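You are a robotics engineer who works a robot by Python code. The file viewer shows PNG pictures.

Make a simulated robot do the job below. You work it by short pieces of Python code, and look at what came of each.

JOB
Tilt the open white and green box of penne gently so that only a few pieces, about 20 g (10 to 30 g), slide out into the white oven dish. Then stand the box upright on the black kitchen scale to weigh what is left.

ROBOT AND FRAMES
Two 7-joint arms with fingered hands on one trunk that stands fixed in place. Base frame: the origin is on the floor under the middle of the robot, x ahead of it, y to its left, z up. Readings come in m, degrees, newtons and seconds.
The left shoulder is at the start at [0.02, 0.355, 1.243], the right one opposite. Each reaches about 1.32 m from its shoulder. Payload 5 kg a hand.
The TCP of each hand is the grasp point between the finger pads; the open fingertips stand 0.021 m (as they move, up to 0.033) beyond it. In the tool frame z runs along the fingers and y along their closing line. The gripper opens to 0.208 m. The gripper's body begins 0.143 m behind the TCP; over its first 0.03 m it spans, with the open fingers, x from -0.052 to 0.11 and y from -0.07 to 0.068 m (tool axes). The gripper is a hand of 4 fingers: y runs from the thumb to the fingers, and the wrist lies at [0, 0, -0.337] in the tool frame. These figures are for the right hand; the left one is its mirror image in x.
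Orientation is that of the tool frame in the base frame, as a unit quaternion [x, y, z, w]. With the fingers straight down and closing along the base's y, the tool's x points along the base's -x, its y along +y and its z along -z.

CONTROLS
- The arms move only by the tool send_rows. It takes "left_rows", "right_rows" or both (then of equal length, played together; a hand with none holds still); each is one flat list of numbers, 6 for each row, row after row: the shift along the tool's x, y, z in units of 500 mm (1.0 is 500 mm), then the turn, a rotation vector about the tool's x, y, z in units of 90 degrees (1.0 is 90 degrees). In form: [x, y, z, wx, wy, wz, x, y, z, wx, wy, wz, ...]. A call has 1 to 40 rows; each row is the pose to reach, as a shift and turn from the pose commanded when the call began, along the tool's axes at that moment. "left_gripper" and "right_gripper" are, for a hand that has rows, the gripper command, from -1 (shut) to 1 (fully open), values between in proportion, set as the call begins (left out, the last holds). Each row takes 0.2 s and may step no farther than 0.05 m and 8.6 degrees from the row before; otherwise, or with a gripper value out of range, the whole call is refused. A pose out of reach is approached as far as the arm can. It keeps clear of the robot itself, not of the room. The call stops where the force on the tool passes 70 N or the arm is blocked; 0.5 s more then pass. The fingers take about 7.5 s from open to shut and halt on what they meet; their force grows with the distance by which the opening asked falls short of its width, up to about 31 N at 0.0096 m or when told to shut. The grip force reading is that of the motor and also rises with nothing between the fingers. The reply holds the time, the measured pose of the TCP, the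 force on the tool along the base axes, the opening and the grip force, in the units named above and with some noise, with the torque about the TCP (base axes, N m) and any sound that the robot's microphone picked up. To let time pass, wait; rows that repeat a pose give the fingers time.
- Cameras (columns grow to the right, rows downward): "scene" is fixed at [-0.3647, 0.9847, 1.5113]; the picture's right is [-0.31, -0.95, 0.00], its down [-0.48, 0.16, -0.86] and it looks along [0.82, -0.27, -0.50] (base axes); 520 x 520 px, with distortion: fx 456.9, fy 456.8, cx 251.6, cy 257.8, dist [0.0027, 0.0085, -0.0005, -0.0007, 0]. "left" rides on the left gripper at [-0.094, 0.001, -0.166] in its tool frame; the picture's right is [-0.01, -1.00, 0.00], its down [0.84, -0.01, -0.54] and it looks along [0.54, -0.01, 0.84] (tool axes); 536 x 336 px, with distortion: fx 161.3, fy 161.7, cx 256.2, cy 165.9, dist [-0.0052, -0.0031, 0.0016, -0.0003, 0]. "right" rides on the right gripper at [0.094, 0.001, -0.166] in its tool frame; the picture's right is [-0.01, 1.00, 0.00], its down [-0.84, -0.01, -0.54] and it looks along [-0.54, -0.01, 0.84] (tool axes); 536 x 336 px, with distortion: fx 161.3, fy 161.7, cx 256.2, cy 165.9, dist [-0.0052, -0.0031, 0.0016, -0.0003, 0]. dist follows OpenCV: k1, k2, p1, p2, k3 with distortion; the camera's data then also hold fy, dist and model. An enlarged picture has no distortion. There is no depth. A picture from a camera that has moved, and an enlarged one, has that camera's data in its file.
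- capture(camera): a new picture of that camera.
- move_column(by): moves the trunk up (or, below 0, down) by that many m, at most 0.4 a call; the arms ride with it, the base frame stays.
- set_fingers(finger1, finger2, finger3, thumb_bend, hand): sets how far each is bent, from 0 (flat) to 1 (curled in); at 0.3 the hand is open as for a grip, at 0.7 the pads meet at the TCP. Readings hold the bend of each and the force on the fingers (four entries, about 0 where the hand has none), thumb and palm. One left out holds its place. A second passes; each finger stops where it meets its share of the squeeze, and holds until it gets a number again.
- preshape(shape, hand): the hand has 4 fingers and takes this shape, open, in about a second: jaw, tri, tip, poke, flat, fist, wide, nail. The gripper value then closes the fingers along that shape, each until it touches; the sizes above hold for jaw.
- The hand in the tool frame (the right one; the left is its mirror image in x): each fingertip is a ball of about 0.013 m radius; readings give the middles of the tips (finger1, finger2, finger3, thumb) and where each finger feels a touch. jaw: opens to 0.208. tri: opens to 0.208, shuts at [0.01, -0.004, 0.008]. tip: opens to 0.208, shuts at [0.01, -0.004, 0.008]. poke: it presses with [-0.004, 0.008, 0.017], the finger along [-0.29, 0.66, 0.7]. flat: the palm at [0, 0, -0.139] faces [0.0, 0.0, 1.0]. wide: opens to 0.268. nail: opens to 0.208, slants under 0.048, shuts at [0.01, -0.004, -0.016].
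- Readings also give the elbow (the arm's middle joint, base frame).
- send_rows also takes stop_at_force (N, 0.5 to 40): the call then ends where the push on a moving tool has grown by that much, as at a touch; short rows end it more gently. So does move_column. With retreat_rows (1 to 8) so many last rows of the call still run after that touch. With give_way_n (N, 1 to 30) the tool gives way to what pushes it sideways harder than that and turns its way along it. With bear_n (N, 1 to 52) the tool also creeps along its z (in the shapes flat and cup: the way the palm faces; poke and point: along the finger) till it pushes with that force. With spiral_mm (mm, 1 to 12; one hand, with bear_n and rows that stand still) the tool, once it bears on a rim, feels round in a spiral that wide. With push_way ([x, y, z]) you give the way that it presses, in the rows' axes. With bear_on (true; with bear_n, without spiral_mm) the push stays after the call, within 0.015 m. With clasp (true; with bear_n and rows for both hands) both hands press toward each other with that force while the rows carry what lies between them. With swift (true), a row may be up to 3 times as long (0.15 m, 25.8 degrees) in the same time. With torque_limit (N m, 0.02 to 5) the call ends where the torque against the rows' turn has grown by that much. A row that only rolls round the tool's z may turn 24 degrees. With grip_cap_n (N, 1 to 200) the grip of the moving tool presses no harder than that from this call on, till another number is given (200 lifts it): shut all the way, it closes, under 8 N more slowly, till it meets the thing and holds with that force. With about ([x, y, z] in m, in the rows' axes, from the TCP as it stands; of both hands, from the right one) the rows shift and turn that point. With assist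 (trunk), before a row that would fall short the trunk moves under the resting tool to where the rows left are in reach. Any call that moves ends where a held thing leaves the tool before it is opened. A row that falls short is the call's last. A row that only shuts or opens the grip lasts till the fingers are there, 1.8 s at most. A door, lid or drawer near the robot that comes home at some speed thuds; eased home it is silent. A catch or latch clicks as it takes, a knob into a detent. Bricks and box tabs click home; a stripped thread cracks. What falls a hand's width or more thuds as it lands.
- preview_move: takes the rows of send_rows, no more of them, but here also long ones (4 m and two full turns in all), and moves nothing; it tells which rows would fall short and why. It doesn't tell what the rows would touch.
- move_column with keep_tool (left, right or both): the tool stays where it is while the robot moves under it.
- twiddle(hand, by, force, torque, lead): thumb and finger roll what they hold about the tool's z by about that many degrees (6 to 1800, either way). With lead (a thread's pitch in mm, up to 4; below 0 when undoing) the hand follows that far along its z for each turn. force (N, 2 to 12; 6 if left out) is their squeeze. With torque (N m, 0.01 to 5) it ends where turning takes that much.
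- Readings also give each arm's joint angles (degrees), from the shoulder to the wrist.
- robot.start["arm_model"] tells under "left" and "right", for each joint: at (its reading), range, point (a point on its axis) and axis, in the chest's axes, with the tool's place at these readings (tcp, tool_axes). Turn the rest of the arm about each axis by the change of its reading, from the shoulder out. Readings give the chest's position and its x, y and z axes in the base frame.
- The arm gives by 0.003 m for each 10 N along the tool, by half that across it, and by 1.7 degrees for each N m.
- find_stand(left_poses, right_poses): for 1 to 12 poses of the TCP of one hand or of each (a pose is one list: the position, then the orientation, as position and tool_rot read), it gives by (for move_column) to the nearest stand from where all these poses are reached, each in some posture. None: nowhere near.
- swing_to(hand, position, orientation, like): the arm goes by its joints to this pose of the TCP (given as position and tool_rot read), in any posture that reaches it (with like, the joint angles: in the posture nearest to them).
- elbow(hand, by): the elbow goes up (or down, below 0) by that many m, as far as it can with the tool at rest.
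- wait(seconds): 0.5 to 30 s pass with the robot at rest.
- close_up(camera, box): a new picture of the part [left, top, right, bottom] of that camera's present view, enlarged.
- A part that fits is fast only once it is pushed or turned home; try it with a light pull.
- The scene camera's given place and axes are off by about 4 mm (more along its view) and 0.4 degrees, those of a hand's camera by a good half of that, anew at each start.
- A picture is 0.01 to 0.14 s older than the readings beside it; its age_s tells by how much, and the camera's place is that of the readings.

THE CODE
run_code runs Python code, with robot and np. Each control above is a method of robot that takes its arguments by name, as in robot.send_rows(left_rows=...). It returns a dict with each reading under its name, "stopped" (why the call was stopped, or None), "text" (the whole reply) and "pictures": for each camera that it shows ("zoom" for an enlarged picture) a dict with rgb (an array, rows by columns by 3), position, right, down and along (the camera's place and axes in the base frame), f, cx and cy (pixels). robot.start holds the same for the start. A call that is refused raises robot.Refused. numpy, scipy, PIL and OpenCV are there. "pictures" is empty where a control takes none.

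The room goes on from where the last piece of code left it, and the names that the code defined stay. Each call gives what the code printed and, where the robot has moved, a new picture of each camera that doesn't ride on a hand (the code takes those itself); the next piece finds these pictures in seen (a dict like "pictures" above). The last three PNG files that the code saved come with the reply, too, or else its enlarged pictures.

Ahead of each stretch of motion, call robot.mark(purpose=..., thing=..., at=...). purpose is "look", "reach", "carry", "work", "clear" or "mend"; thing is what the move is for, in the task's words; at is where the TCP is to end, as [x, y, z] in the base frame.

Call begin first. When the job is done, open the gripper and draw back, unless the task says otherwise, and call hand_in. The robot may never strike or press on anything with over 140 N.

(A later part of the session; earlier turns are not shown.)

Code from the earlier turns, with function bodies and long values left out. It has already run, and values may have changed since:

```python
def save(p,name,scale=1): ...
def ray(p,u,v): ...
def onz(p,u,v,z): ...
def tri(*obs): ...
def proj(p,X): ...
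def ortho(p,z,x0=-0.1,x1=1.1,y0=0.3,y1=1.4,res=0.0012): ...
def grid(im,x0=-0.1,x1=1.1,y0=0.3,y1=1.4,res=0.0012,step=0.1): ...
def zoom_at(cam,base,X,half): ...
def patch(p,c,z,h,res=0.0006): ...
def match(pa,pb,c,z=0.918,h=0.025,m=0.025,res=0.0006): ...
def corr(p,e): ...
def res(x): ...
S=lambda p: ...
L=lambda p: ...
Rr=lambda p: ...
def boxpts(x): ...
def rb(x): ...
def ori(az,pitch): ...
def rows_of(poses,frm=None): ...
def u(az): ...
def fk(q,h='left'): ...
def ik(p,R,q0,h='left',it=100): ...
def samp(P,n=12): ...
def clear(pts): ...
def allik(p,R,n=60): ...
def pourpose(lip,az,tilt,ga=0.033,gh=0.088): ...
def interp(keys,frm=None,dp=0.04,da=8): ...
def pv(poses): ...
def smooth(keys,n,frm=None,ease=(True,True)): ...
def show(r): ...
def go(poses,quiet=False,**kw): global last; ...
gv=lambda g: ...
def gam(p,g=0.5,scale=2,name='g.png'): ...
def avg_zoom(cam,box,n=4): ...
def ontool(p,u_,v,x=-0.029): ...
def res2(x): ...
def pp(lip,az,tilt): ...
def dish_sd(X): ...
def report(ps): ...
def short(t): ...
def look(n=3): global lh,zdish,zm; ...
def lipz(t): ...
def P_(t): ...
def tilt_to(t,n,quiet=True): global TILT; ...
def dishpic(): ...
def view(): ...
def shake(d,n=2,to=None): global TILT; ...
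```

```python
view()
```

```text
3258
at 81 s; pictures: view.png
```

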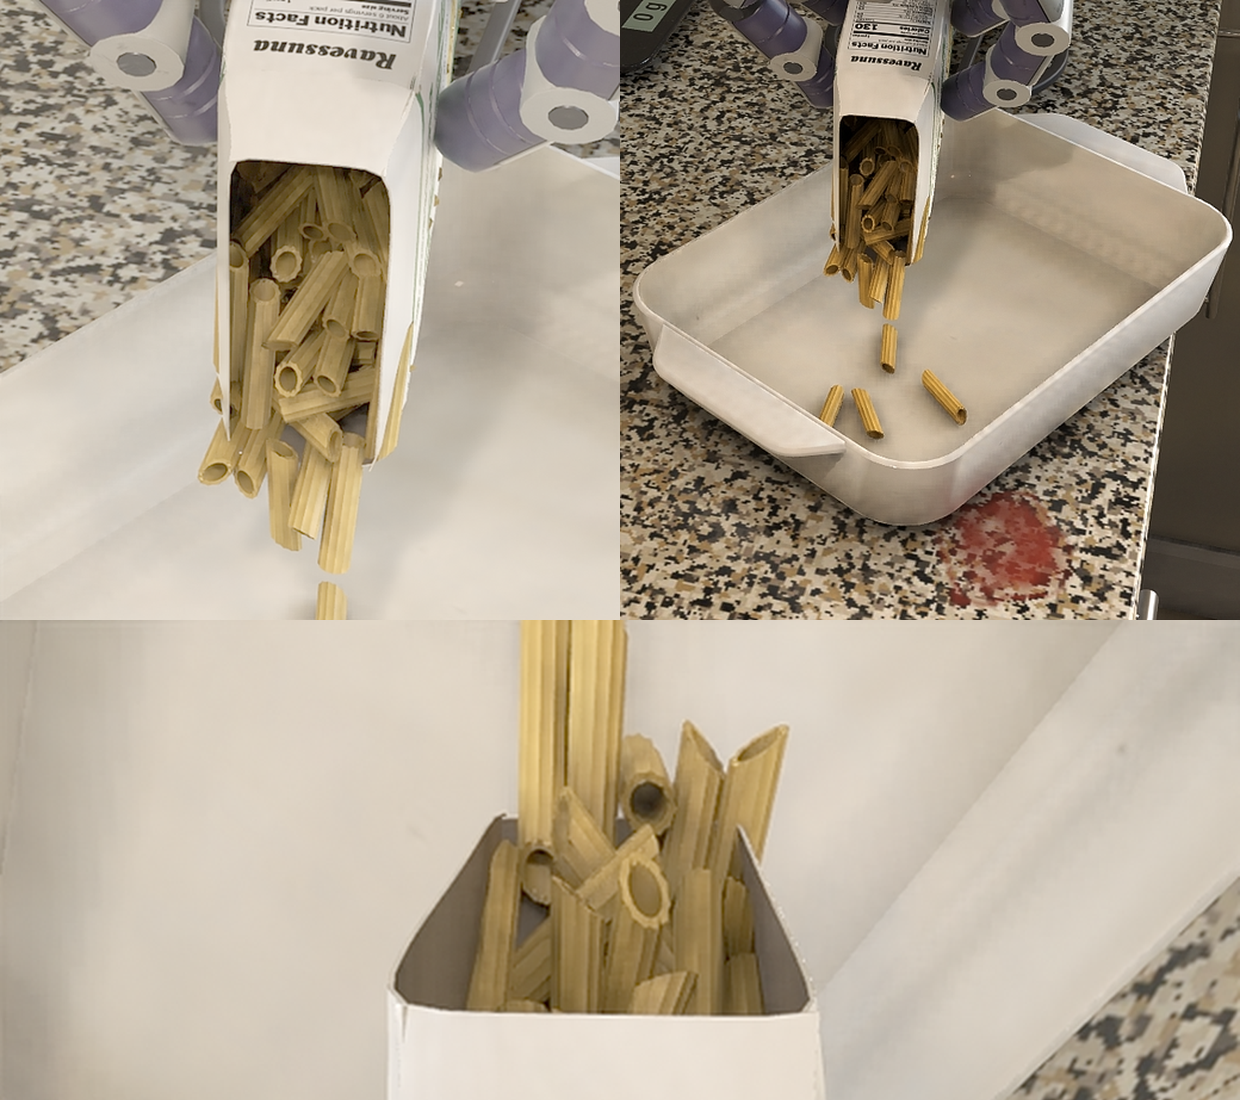

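```python
a=robot.close_up(camera='right',box=[280,140,440,240])['pictures']['zoom'];save(a,'a.png',2)
b=robot.close_up(camera='scene',box=[250,280,305,335])['pictures']['zoom'];gam(b,0.7,1.6,'b.png')
c=robot.capture(camera='scene')['pictures']['scene'];save(c,'c.png',2)
```

```text
at 81 s; pictures: a.png, b.png, c.png
```

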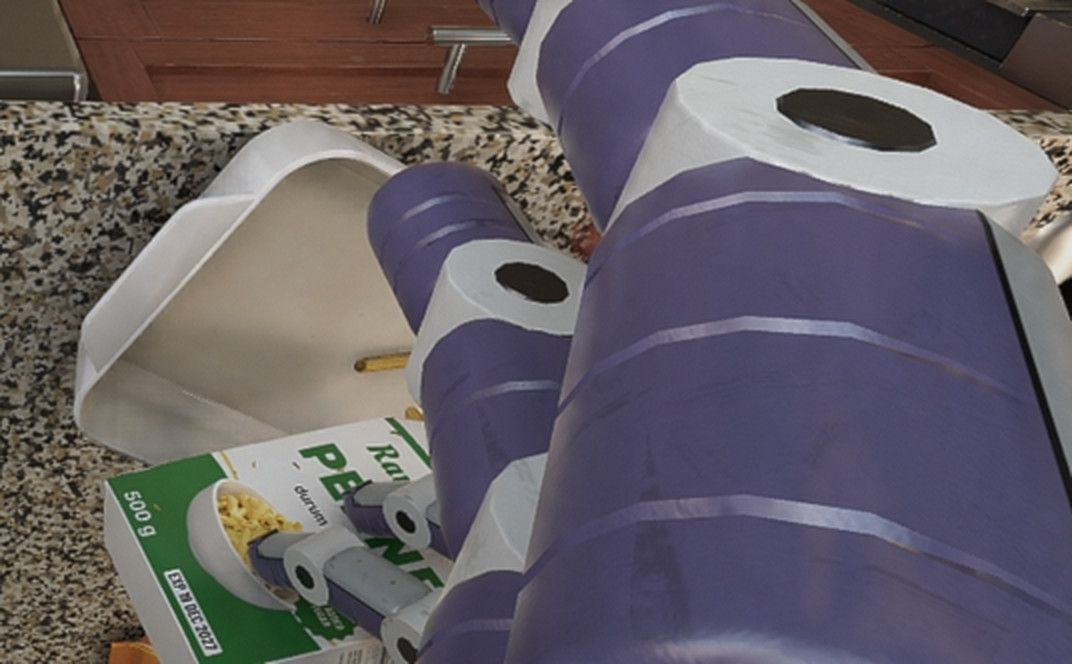

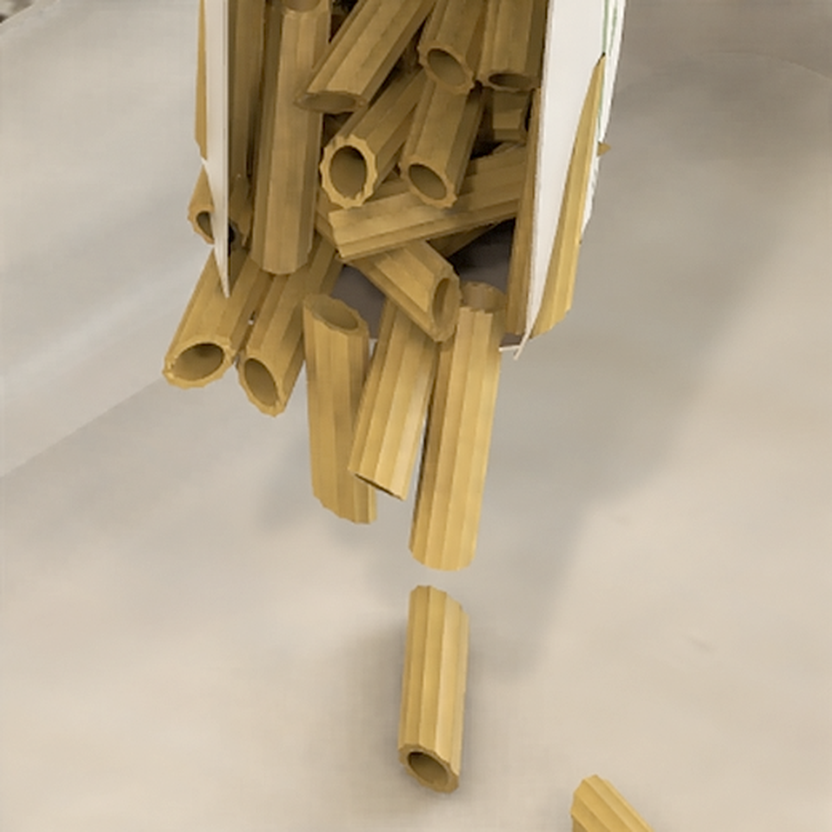

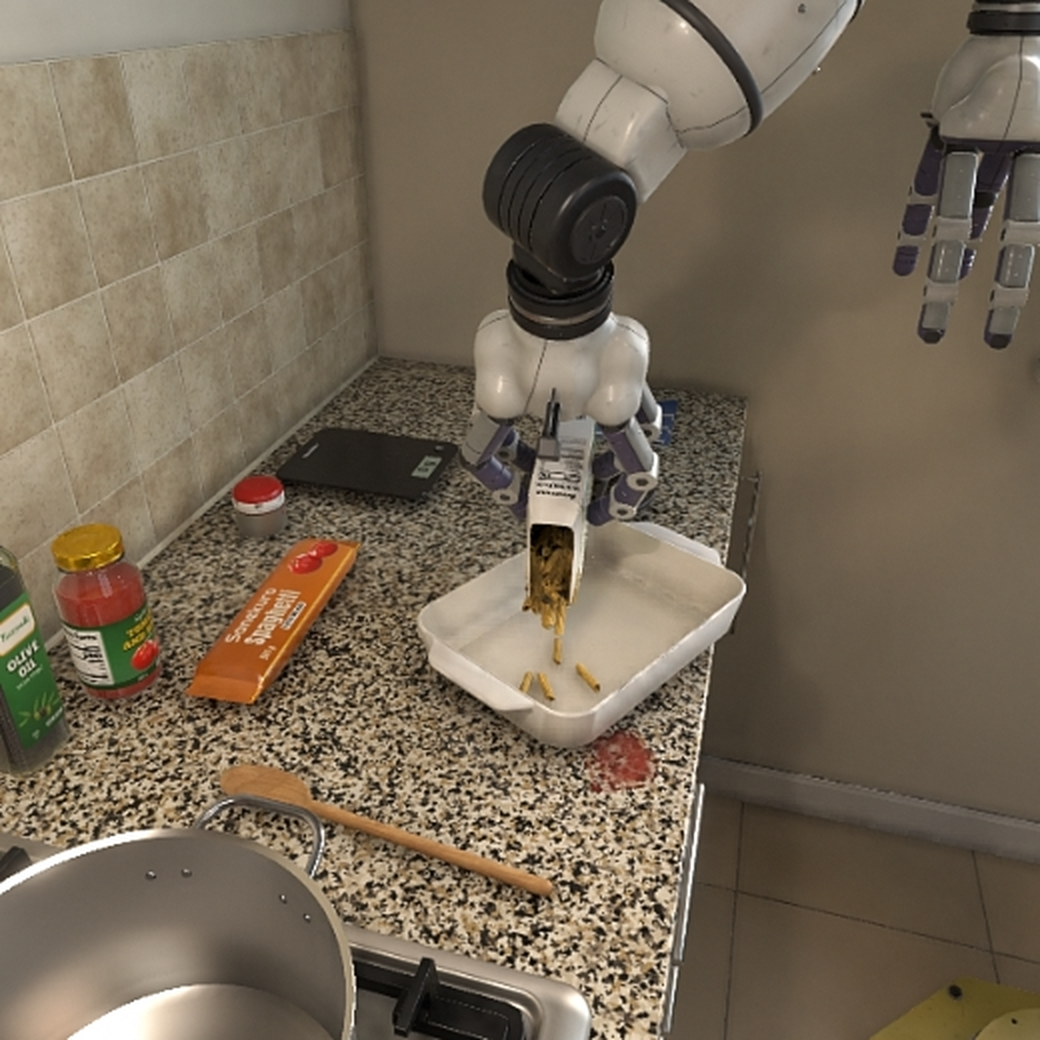

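```python
r=robot.wait(seconds=1);print(r['time']);view()
```

```text
81.8
3255
at 82 s; pictures: scene, view.png
```

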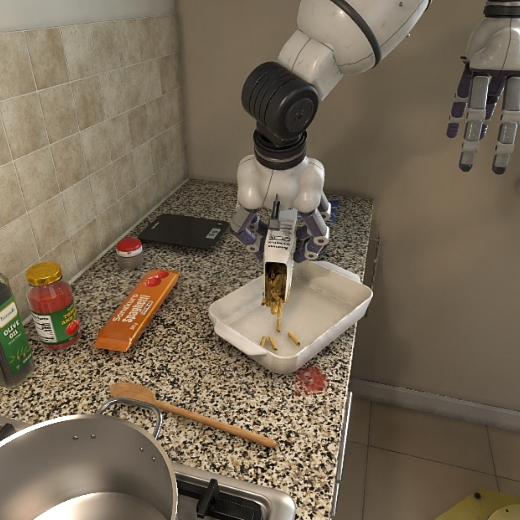

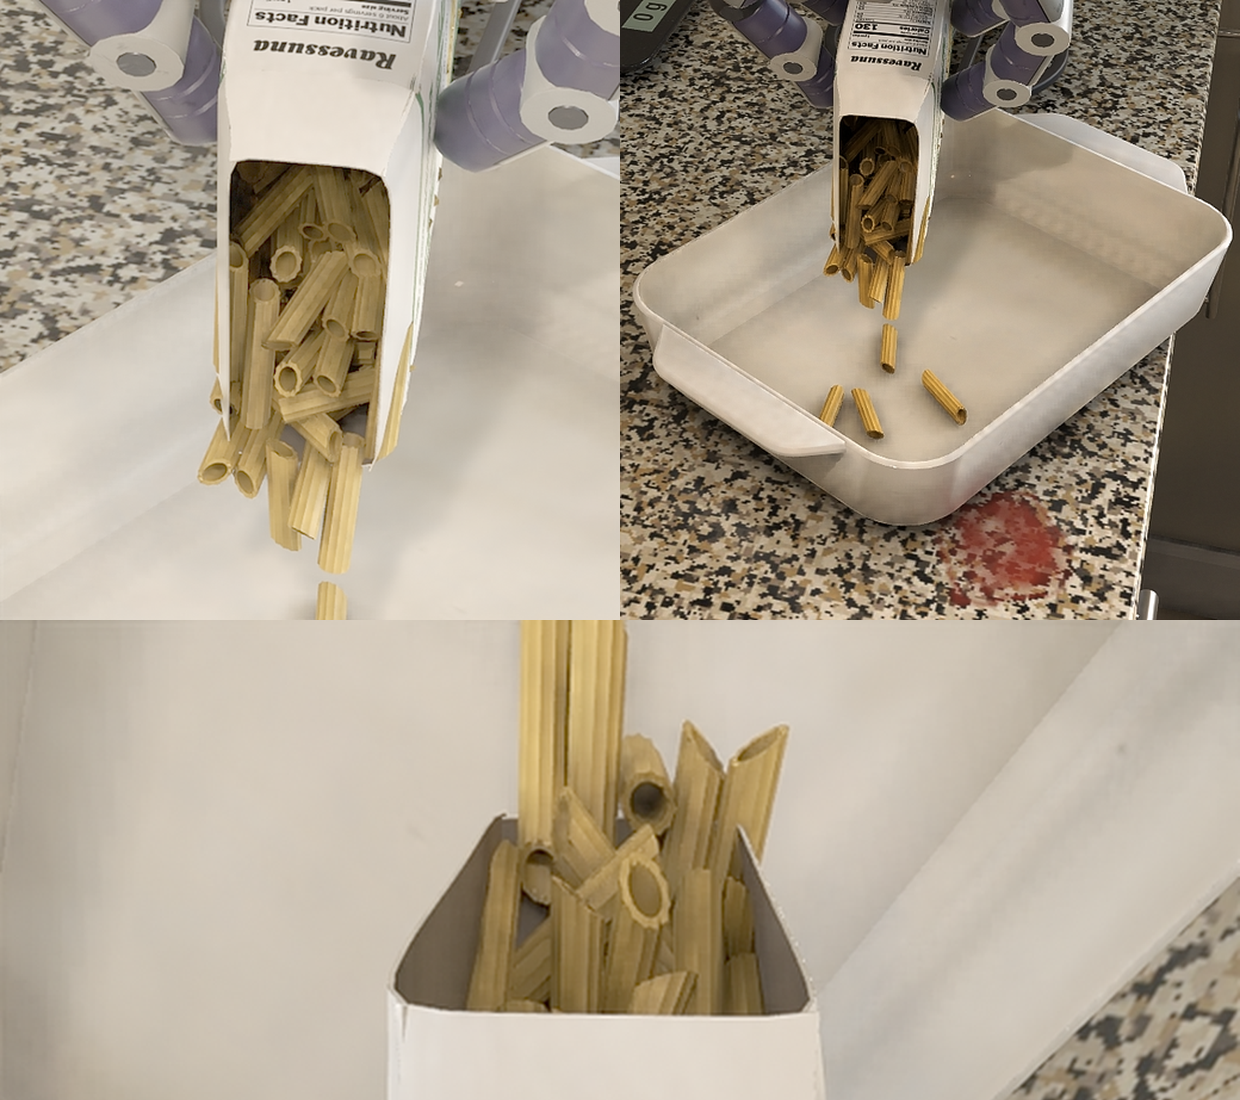

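```python
shake(0.011,1);view()
```

```text
t 82.9 tilt 100 None err [ 0.0007 -0.0005  0.0001] []
3774
at 83 s; pictures: scene, view.png
```

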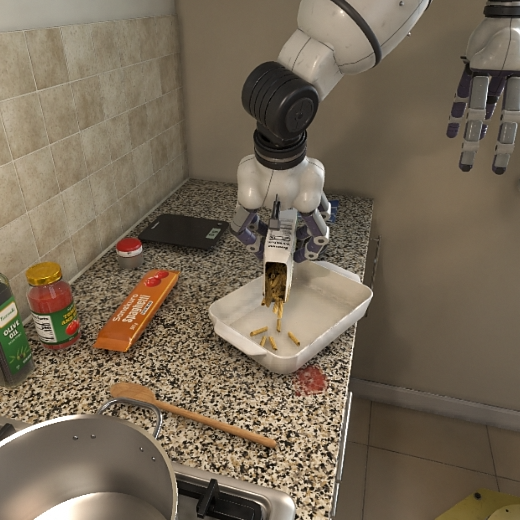

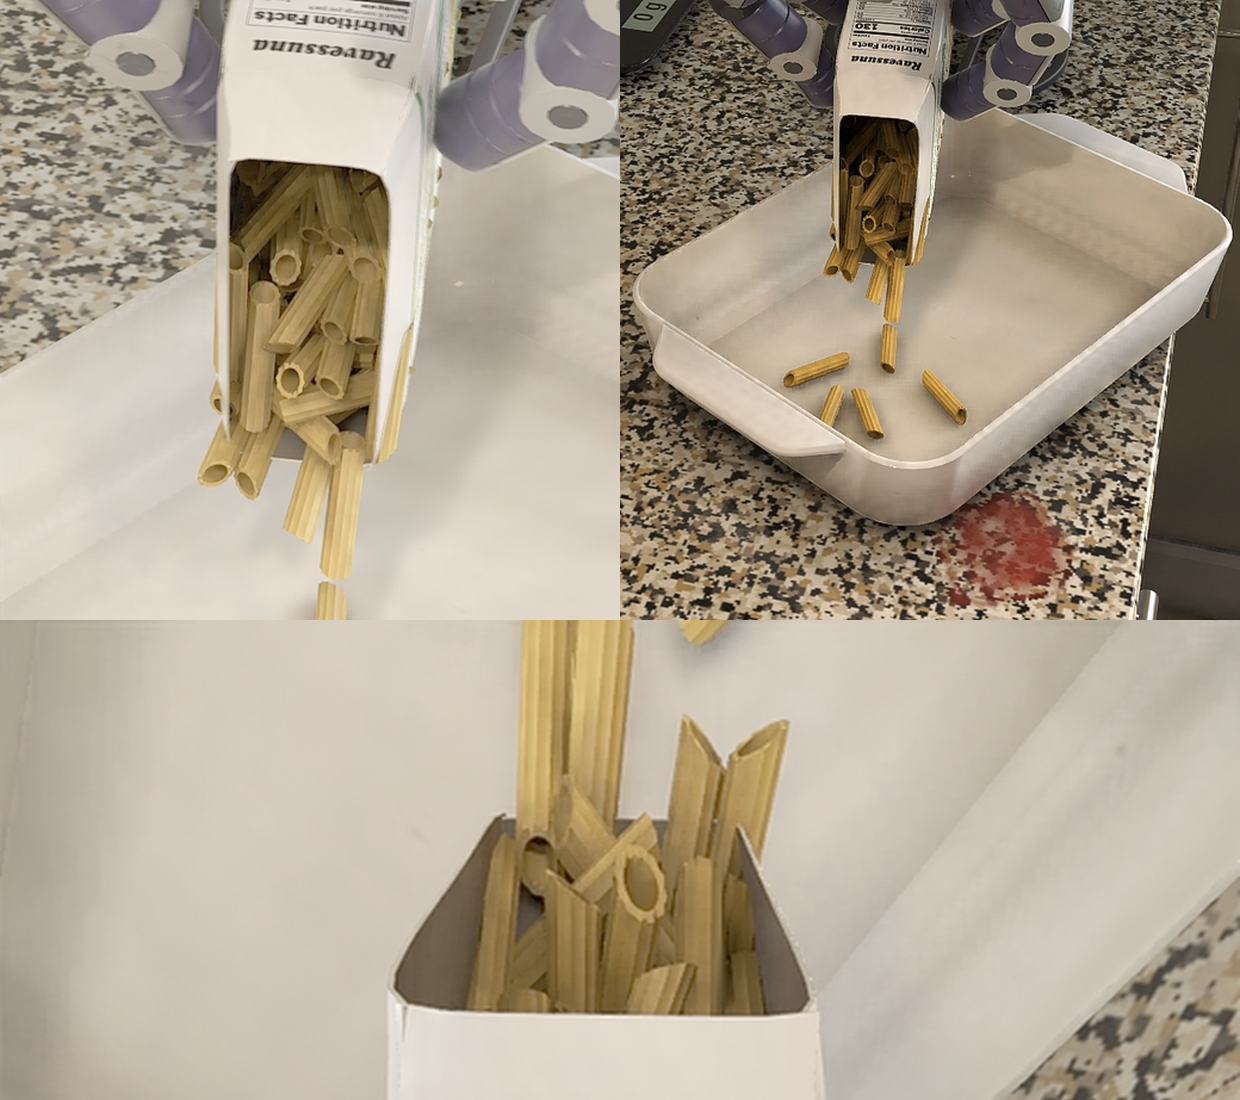

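```python
shake(0.012,2);view()
```

```text
t 84.8 tilt 100 None err [ 0.0005 -0.0006 -0.0001] []
4283
at 85 s; pictures: scene, view.png
```

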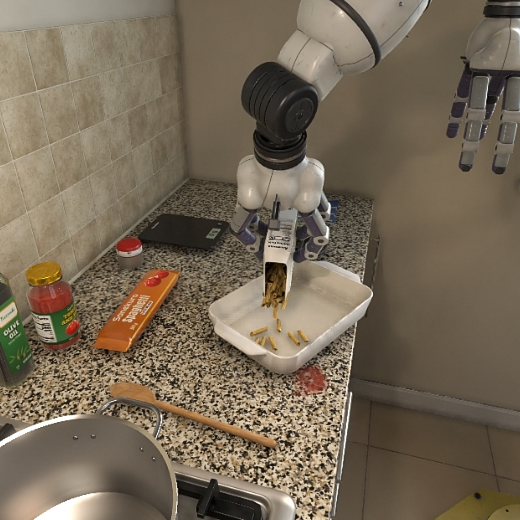

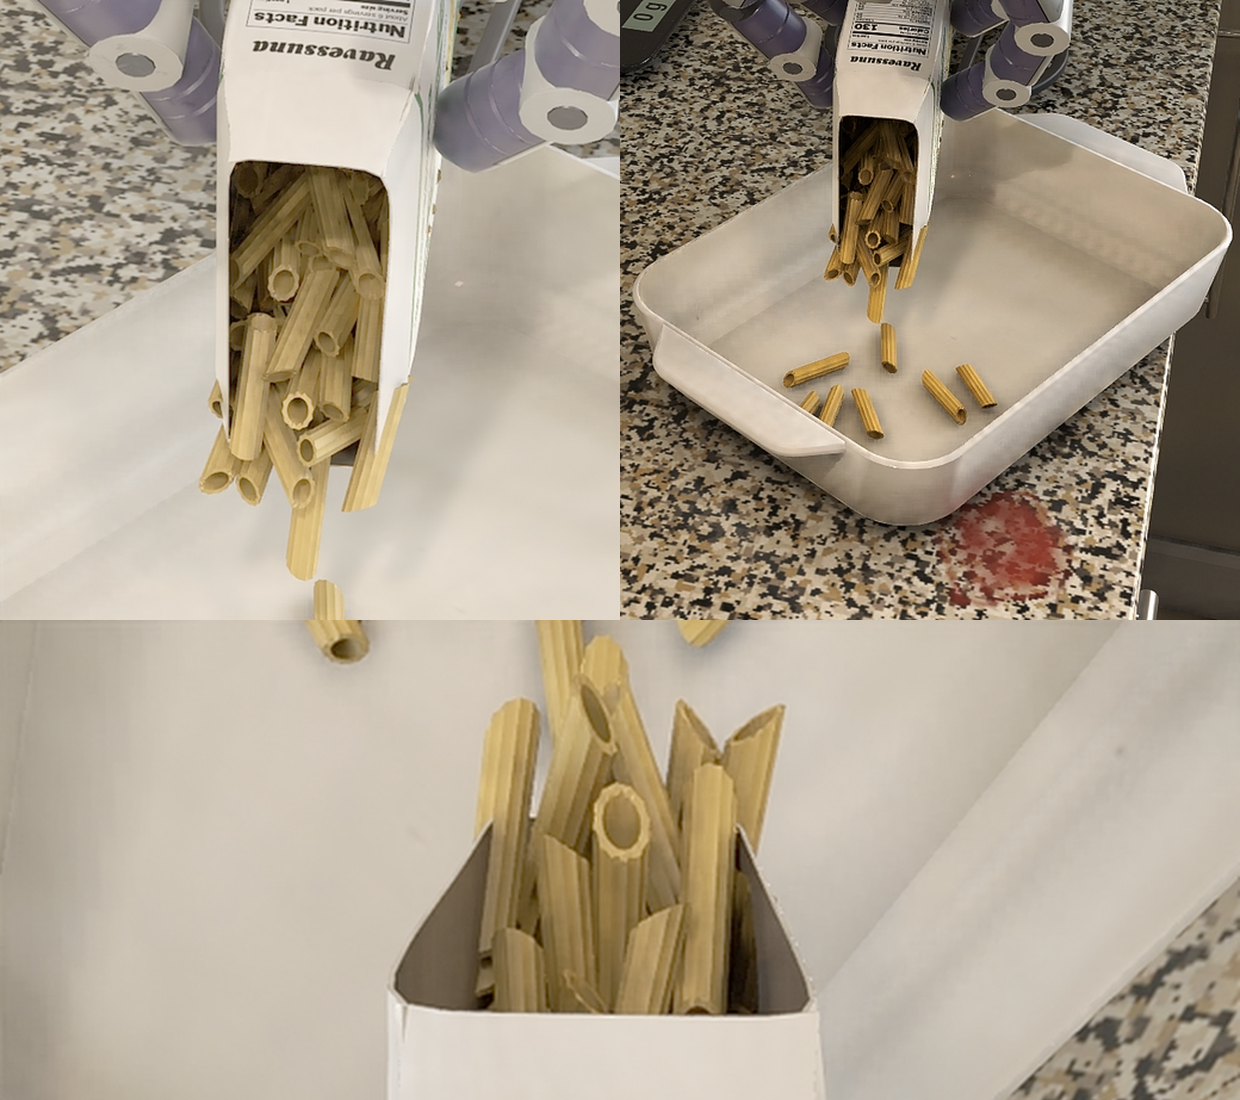

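```python
r=robot.wait(seconds=24);W1=[(r['time'],r['left_mean force'],r.get('right_mean force'))];print(W1);view()
```

```text
[(108.9, [0.05, 0.04, -2.04], [0.01, 0.02, -0.02])]
4316
at 109 s; pictures: scene, view.png
```

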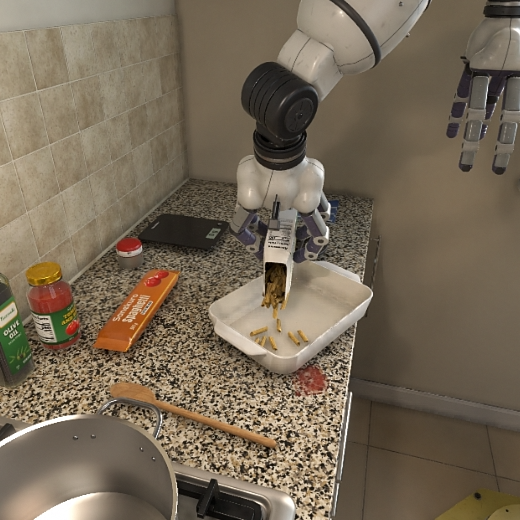

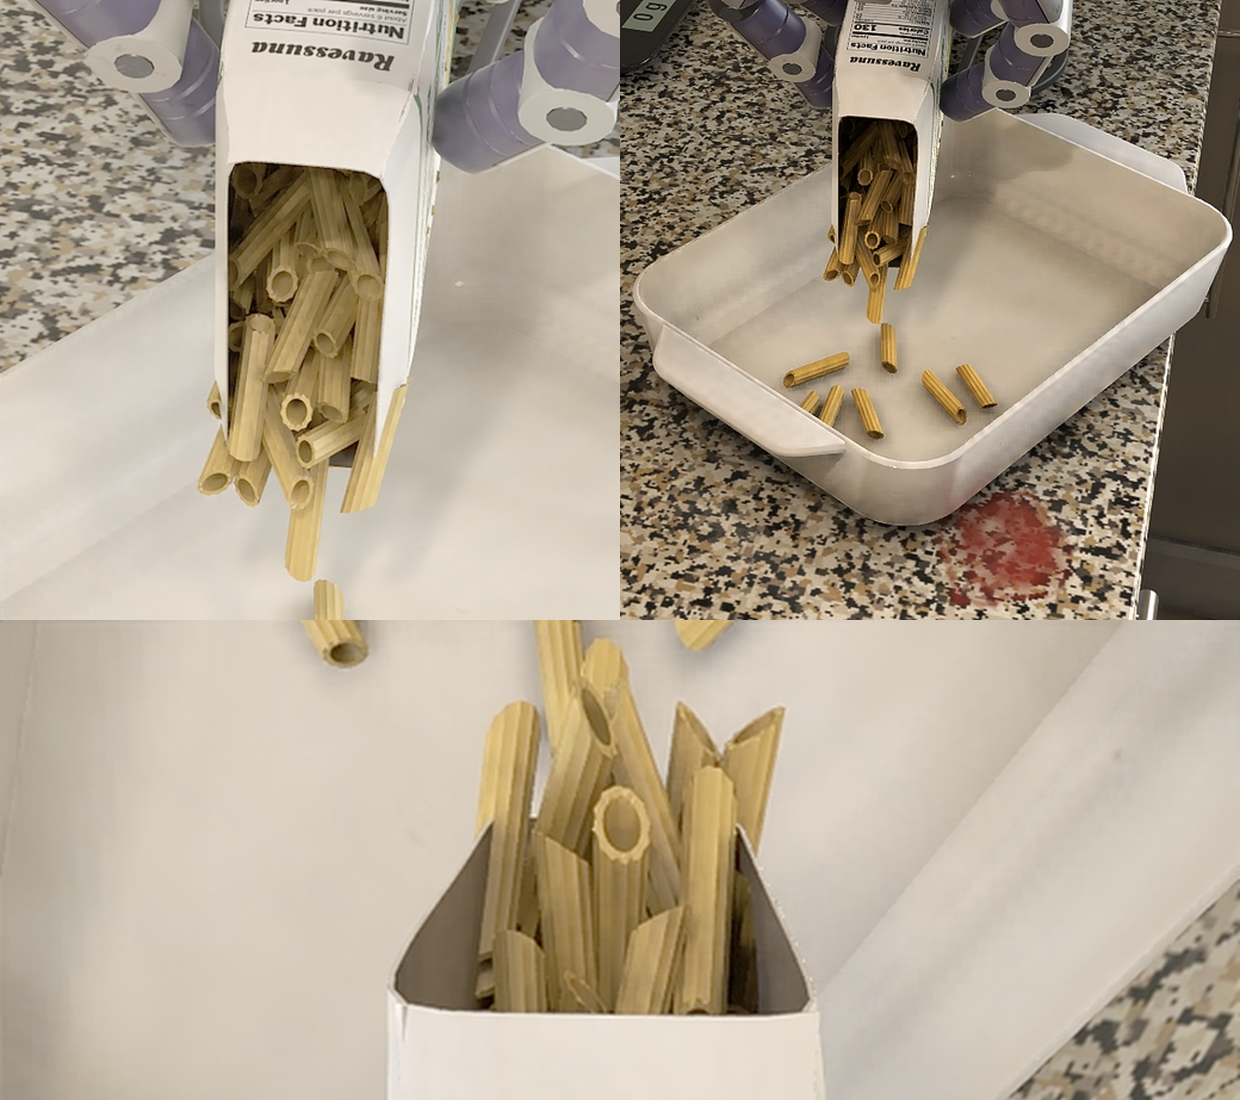

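```python
shake(0.012,2);view()
```

```text
t 110.5 tilt 100 None err [ 0.0016  0.0007 -0.0009] []
5178
at 111 s; pictures: scene, view.png
```

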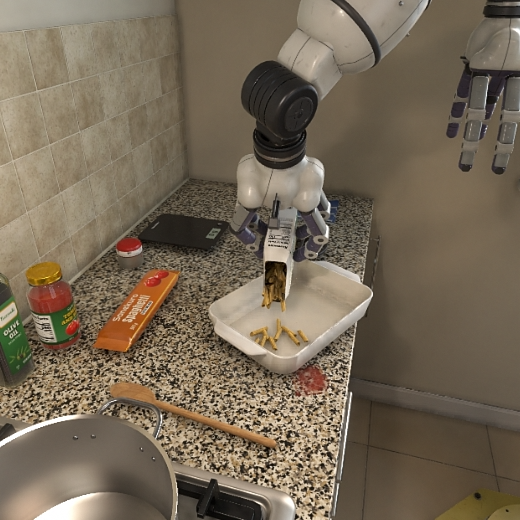

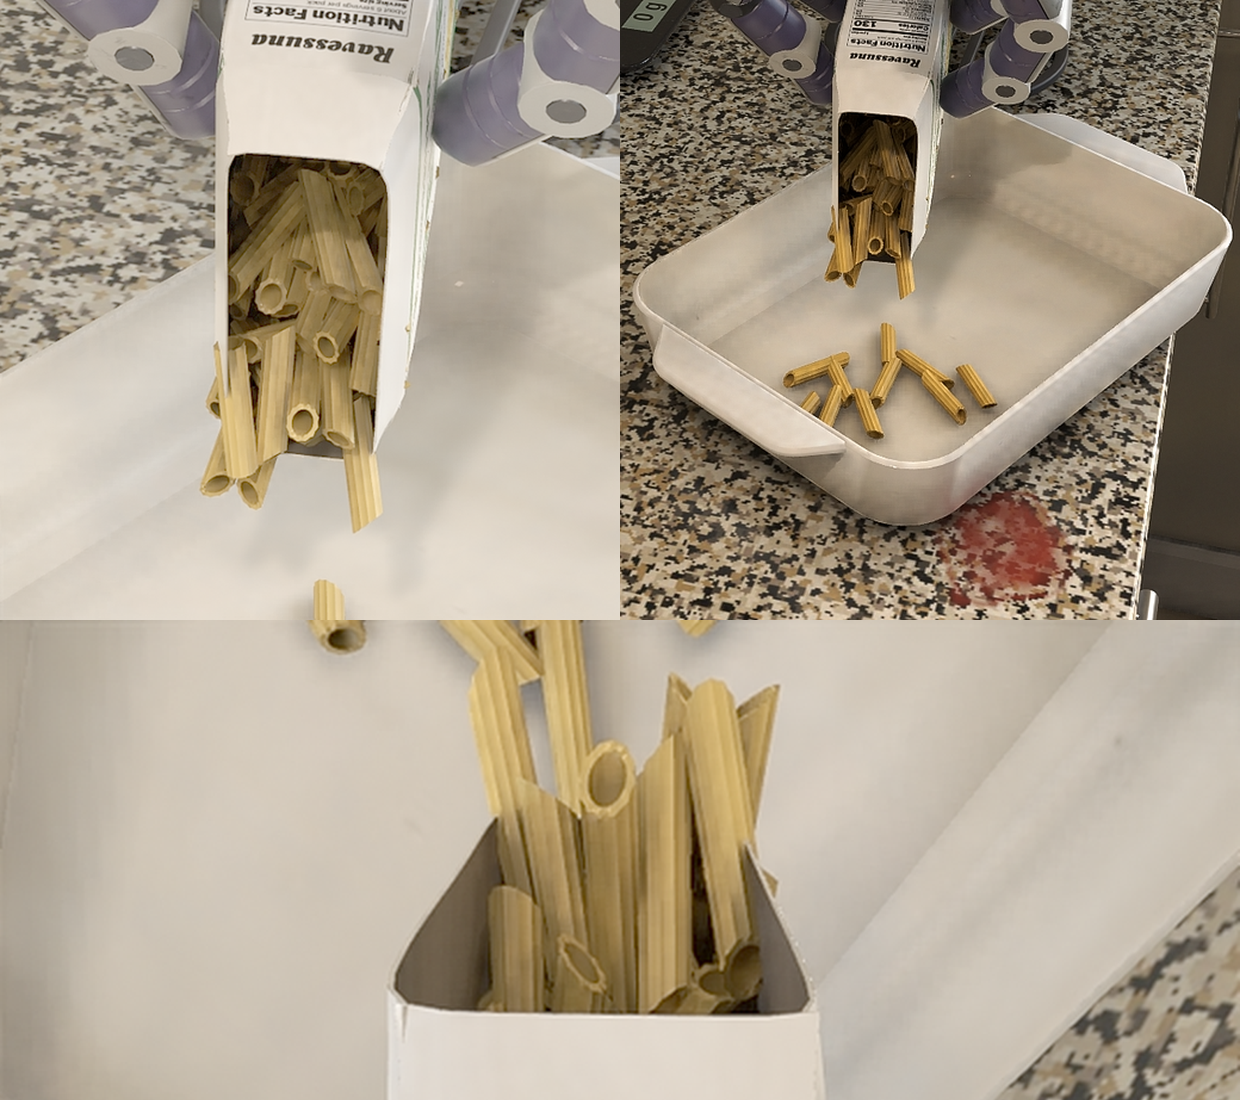

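```python
b=robot.close_up(camera='scene',box=[238,295,322,379])['pictures']['zoom'];gam(b,0.8,2,'b.png')
```

```text
at 111 s; pictures: b.png
```

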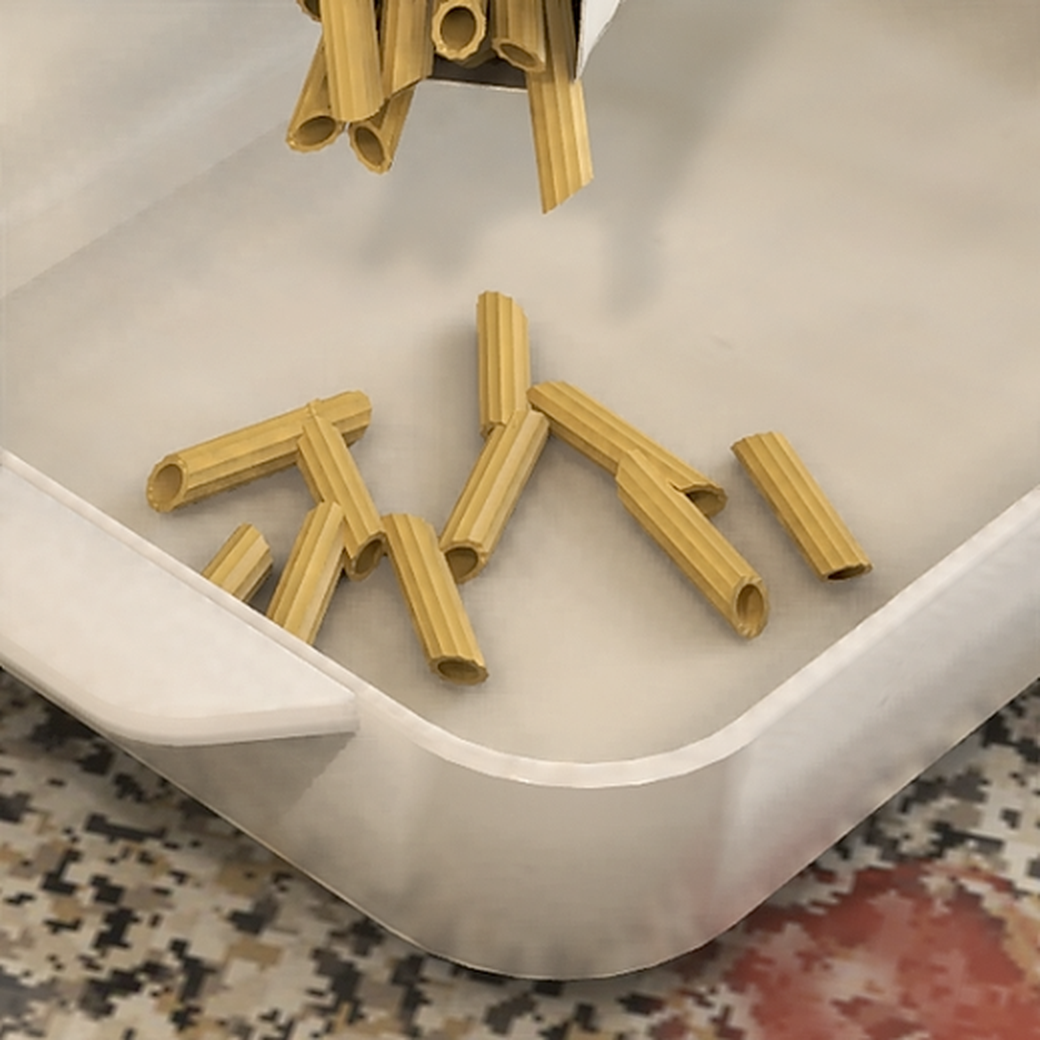

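```python
shake(0.0115,2);view()
b=robot.close_up(camera='scene',box=[238,295,322,379])['pictures']['zoom'];gam(b,0.8,1.6,'b.png')
```

```text
t 112.6 tilt 100 None err [ 0.0001 -0.0008  0.0004] []
6593
at 113 s; pictures: scene, view.png, b.png
```

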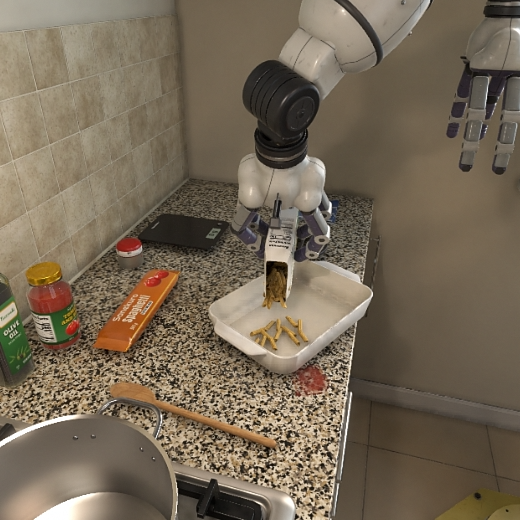

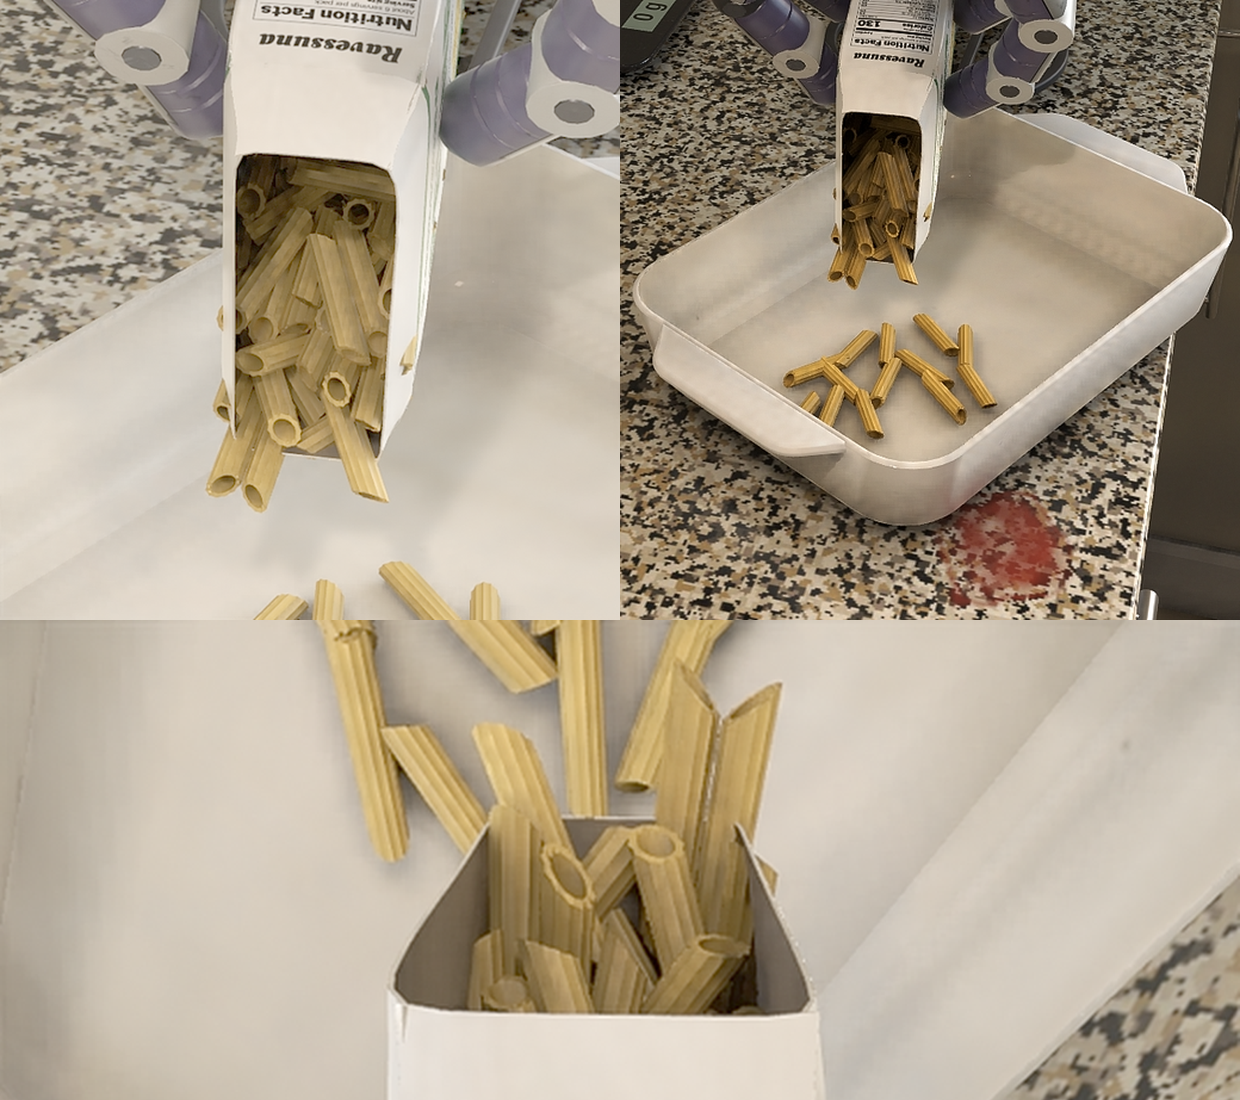

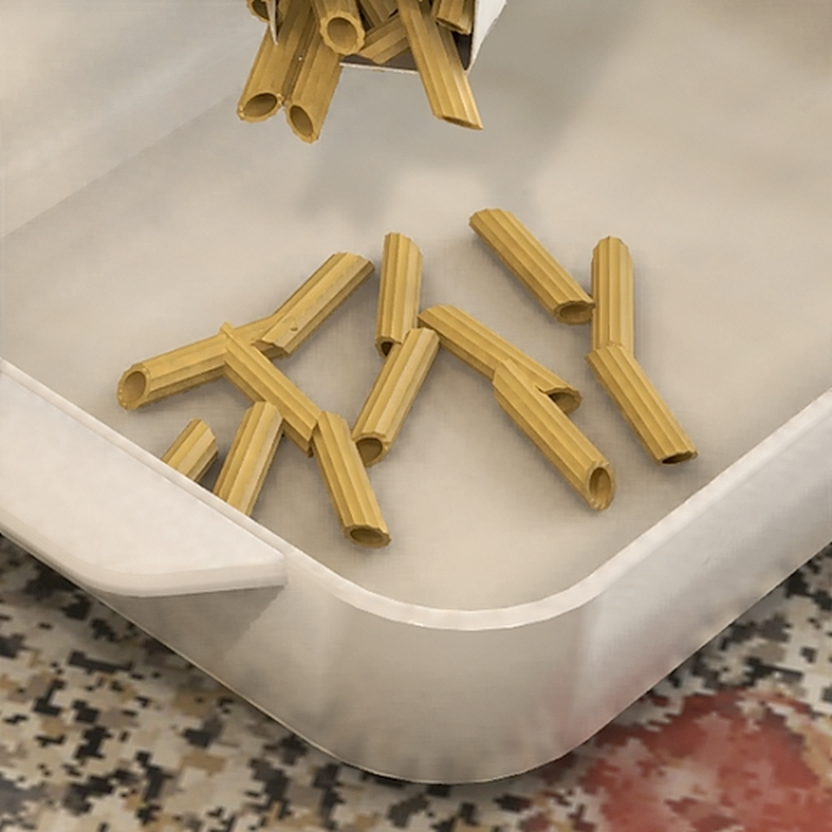

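```python
for bk in (pp([0.305,0.74,1.06],150,76),pp([0.305,0.745,1.07],150,76),pp([0.30,0.75,1.08],150,76),pp([0.305,0.745,1.06],144,80)):
    ps=smooth([bk],12);t=short(pv(ps));print(t)
    if t=='OK':break
if t=='OK':
    report(ps[::3])
    r=go(ps)
    r=robot.wait(seconds=30);W2=[(r['time'],r['left_mean force'],r.get('right_mean force'))];print(W2)
    view();save(robot.capture(camera='left')['pictures']['left'],'l5.png',2)
```

```text
OK
[0.3988 0.6735 1.0736] lip [0.3175 0.7148 0.9839] in 0.096 tilt 99 low 0.983 wall 0.456 jar 0.365 rim 0.021
[0.4015 0.6755 1.0827] lip [0.3124 0.7225 1.0038] in 0.096 tilt 93 low 0.999 wall 0.454 jar 0.361 rim 0.029
[0.4045 0.6777 1.0929] lip [0.3081 0.7306 1.0275] in 0.094 tilt 86 low 1.006 wall 0.453 jar 0.355 rim 0.032
[0.4075 0.6799 1.1029] lip [0.3055 0.7378 1.0519] in 0.086 tilt 78 low 1.007 wall 0.450 jar 0.349 rim 0.033
  stopped None
  time 116.9
  left_position [0.4098, 0.6802, 1.105]
  left_tool_rot [0.966, -0.257, 0.009, 0.003]
  left_ft_force [-0.3, -0.2, -1.8]
  left_moment [-0.02, -0.04, 0.02]
  left_finger_gap 0.0531
  left_finger_force 12.0
  left_shape jaw
  left_bend [0.61, 0.61, 0.61, 0.6]
  left_finger forces [9.4, 9.3, 9.1, 0.0, 9.5, 0.0]
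  left_fingertips [[-0.0288, 0.0377, 0.0078], [0.0288, 0.0377, 0.0077], [0.0291, -0.0379, 0.0081], [-0.0293, -0.0373, 0.0082]]
  left_touch [[-0.0284, 0.0282, 0.0081], [0.0293, 0.0279, 0.0078], [0.0287, -0.0272, 0.0078], [-0.0288, -0.0264, 0.0078]]
  left_joint angles [146.8, -12.9, 117.8, 121.8, 42.6, 60.1, -20.9]
  left_elbow [0.3123, 0.2713, 1.6564]
  left joints allow a turn about the tool's z of [180.0, 0.0]
  err [ 0.0013 -0.0004 -0.0012] [-0.1007 -0.0406  0.203 ]
[(146.9, [0.02, -0.02, -1.93], [0.03, -0.04, 0.0])]
6330
at 147 s; pictures: scene, view.png, l5.png
```

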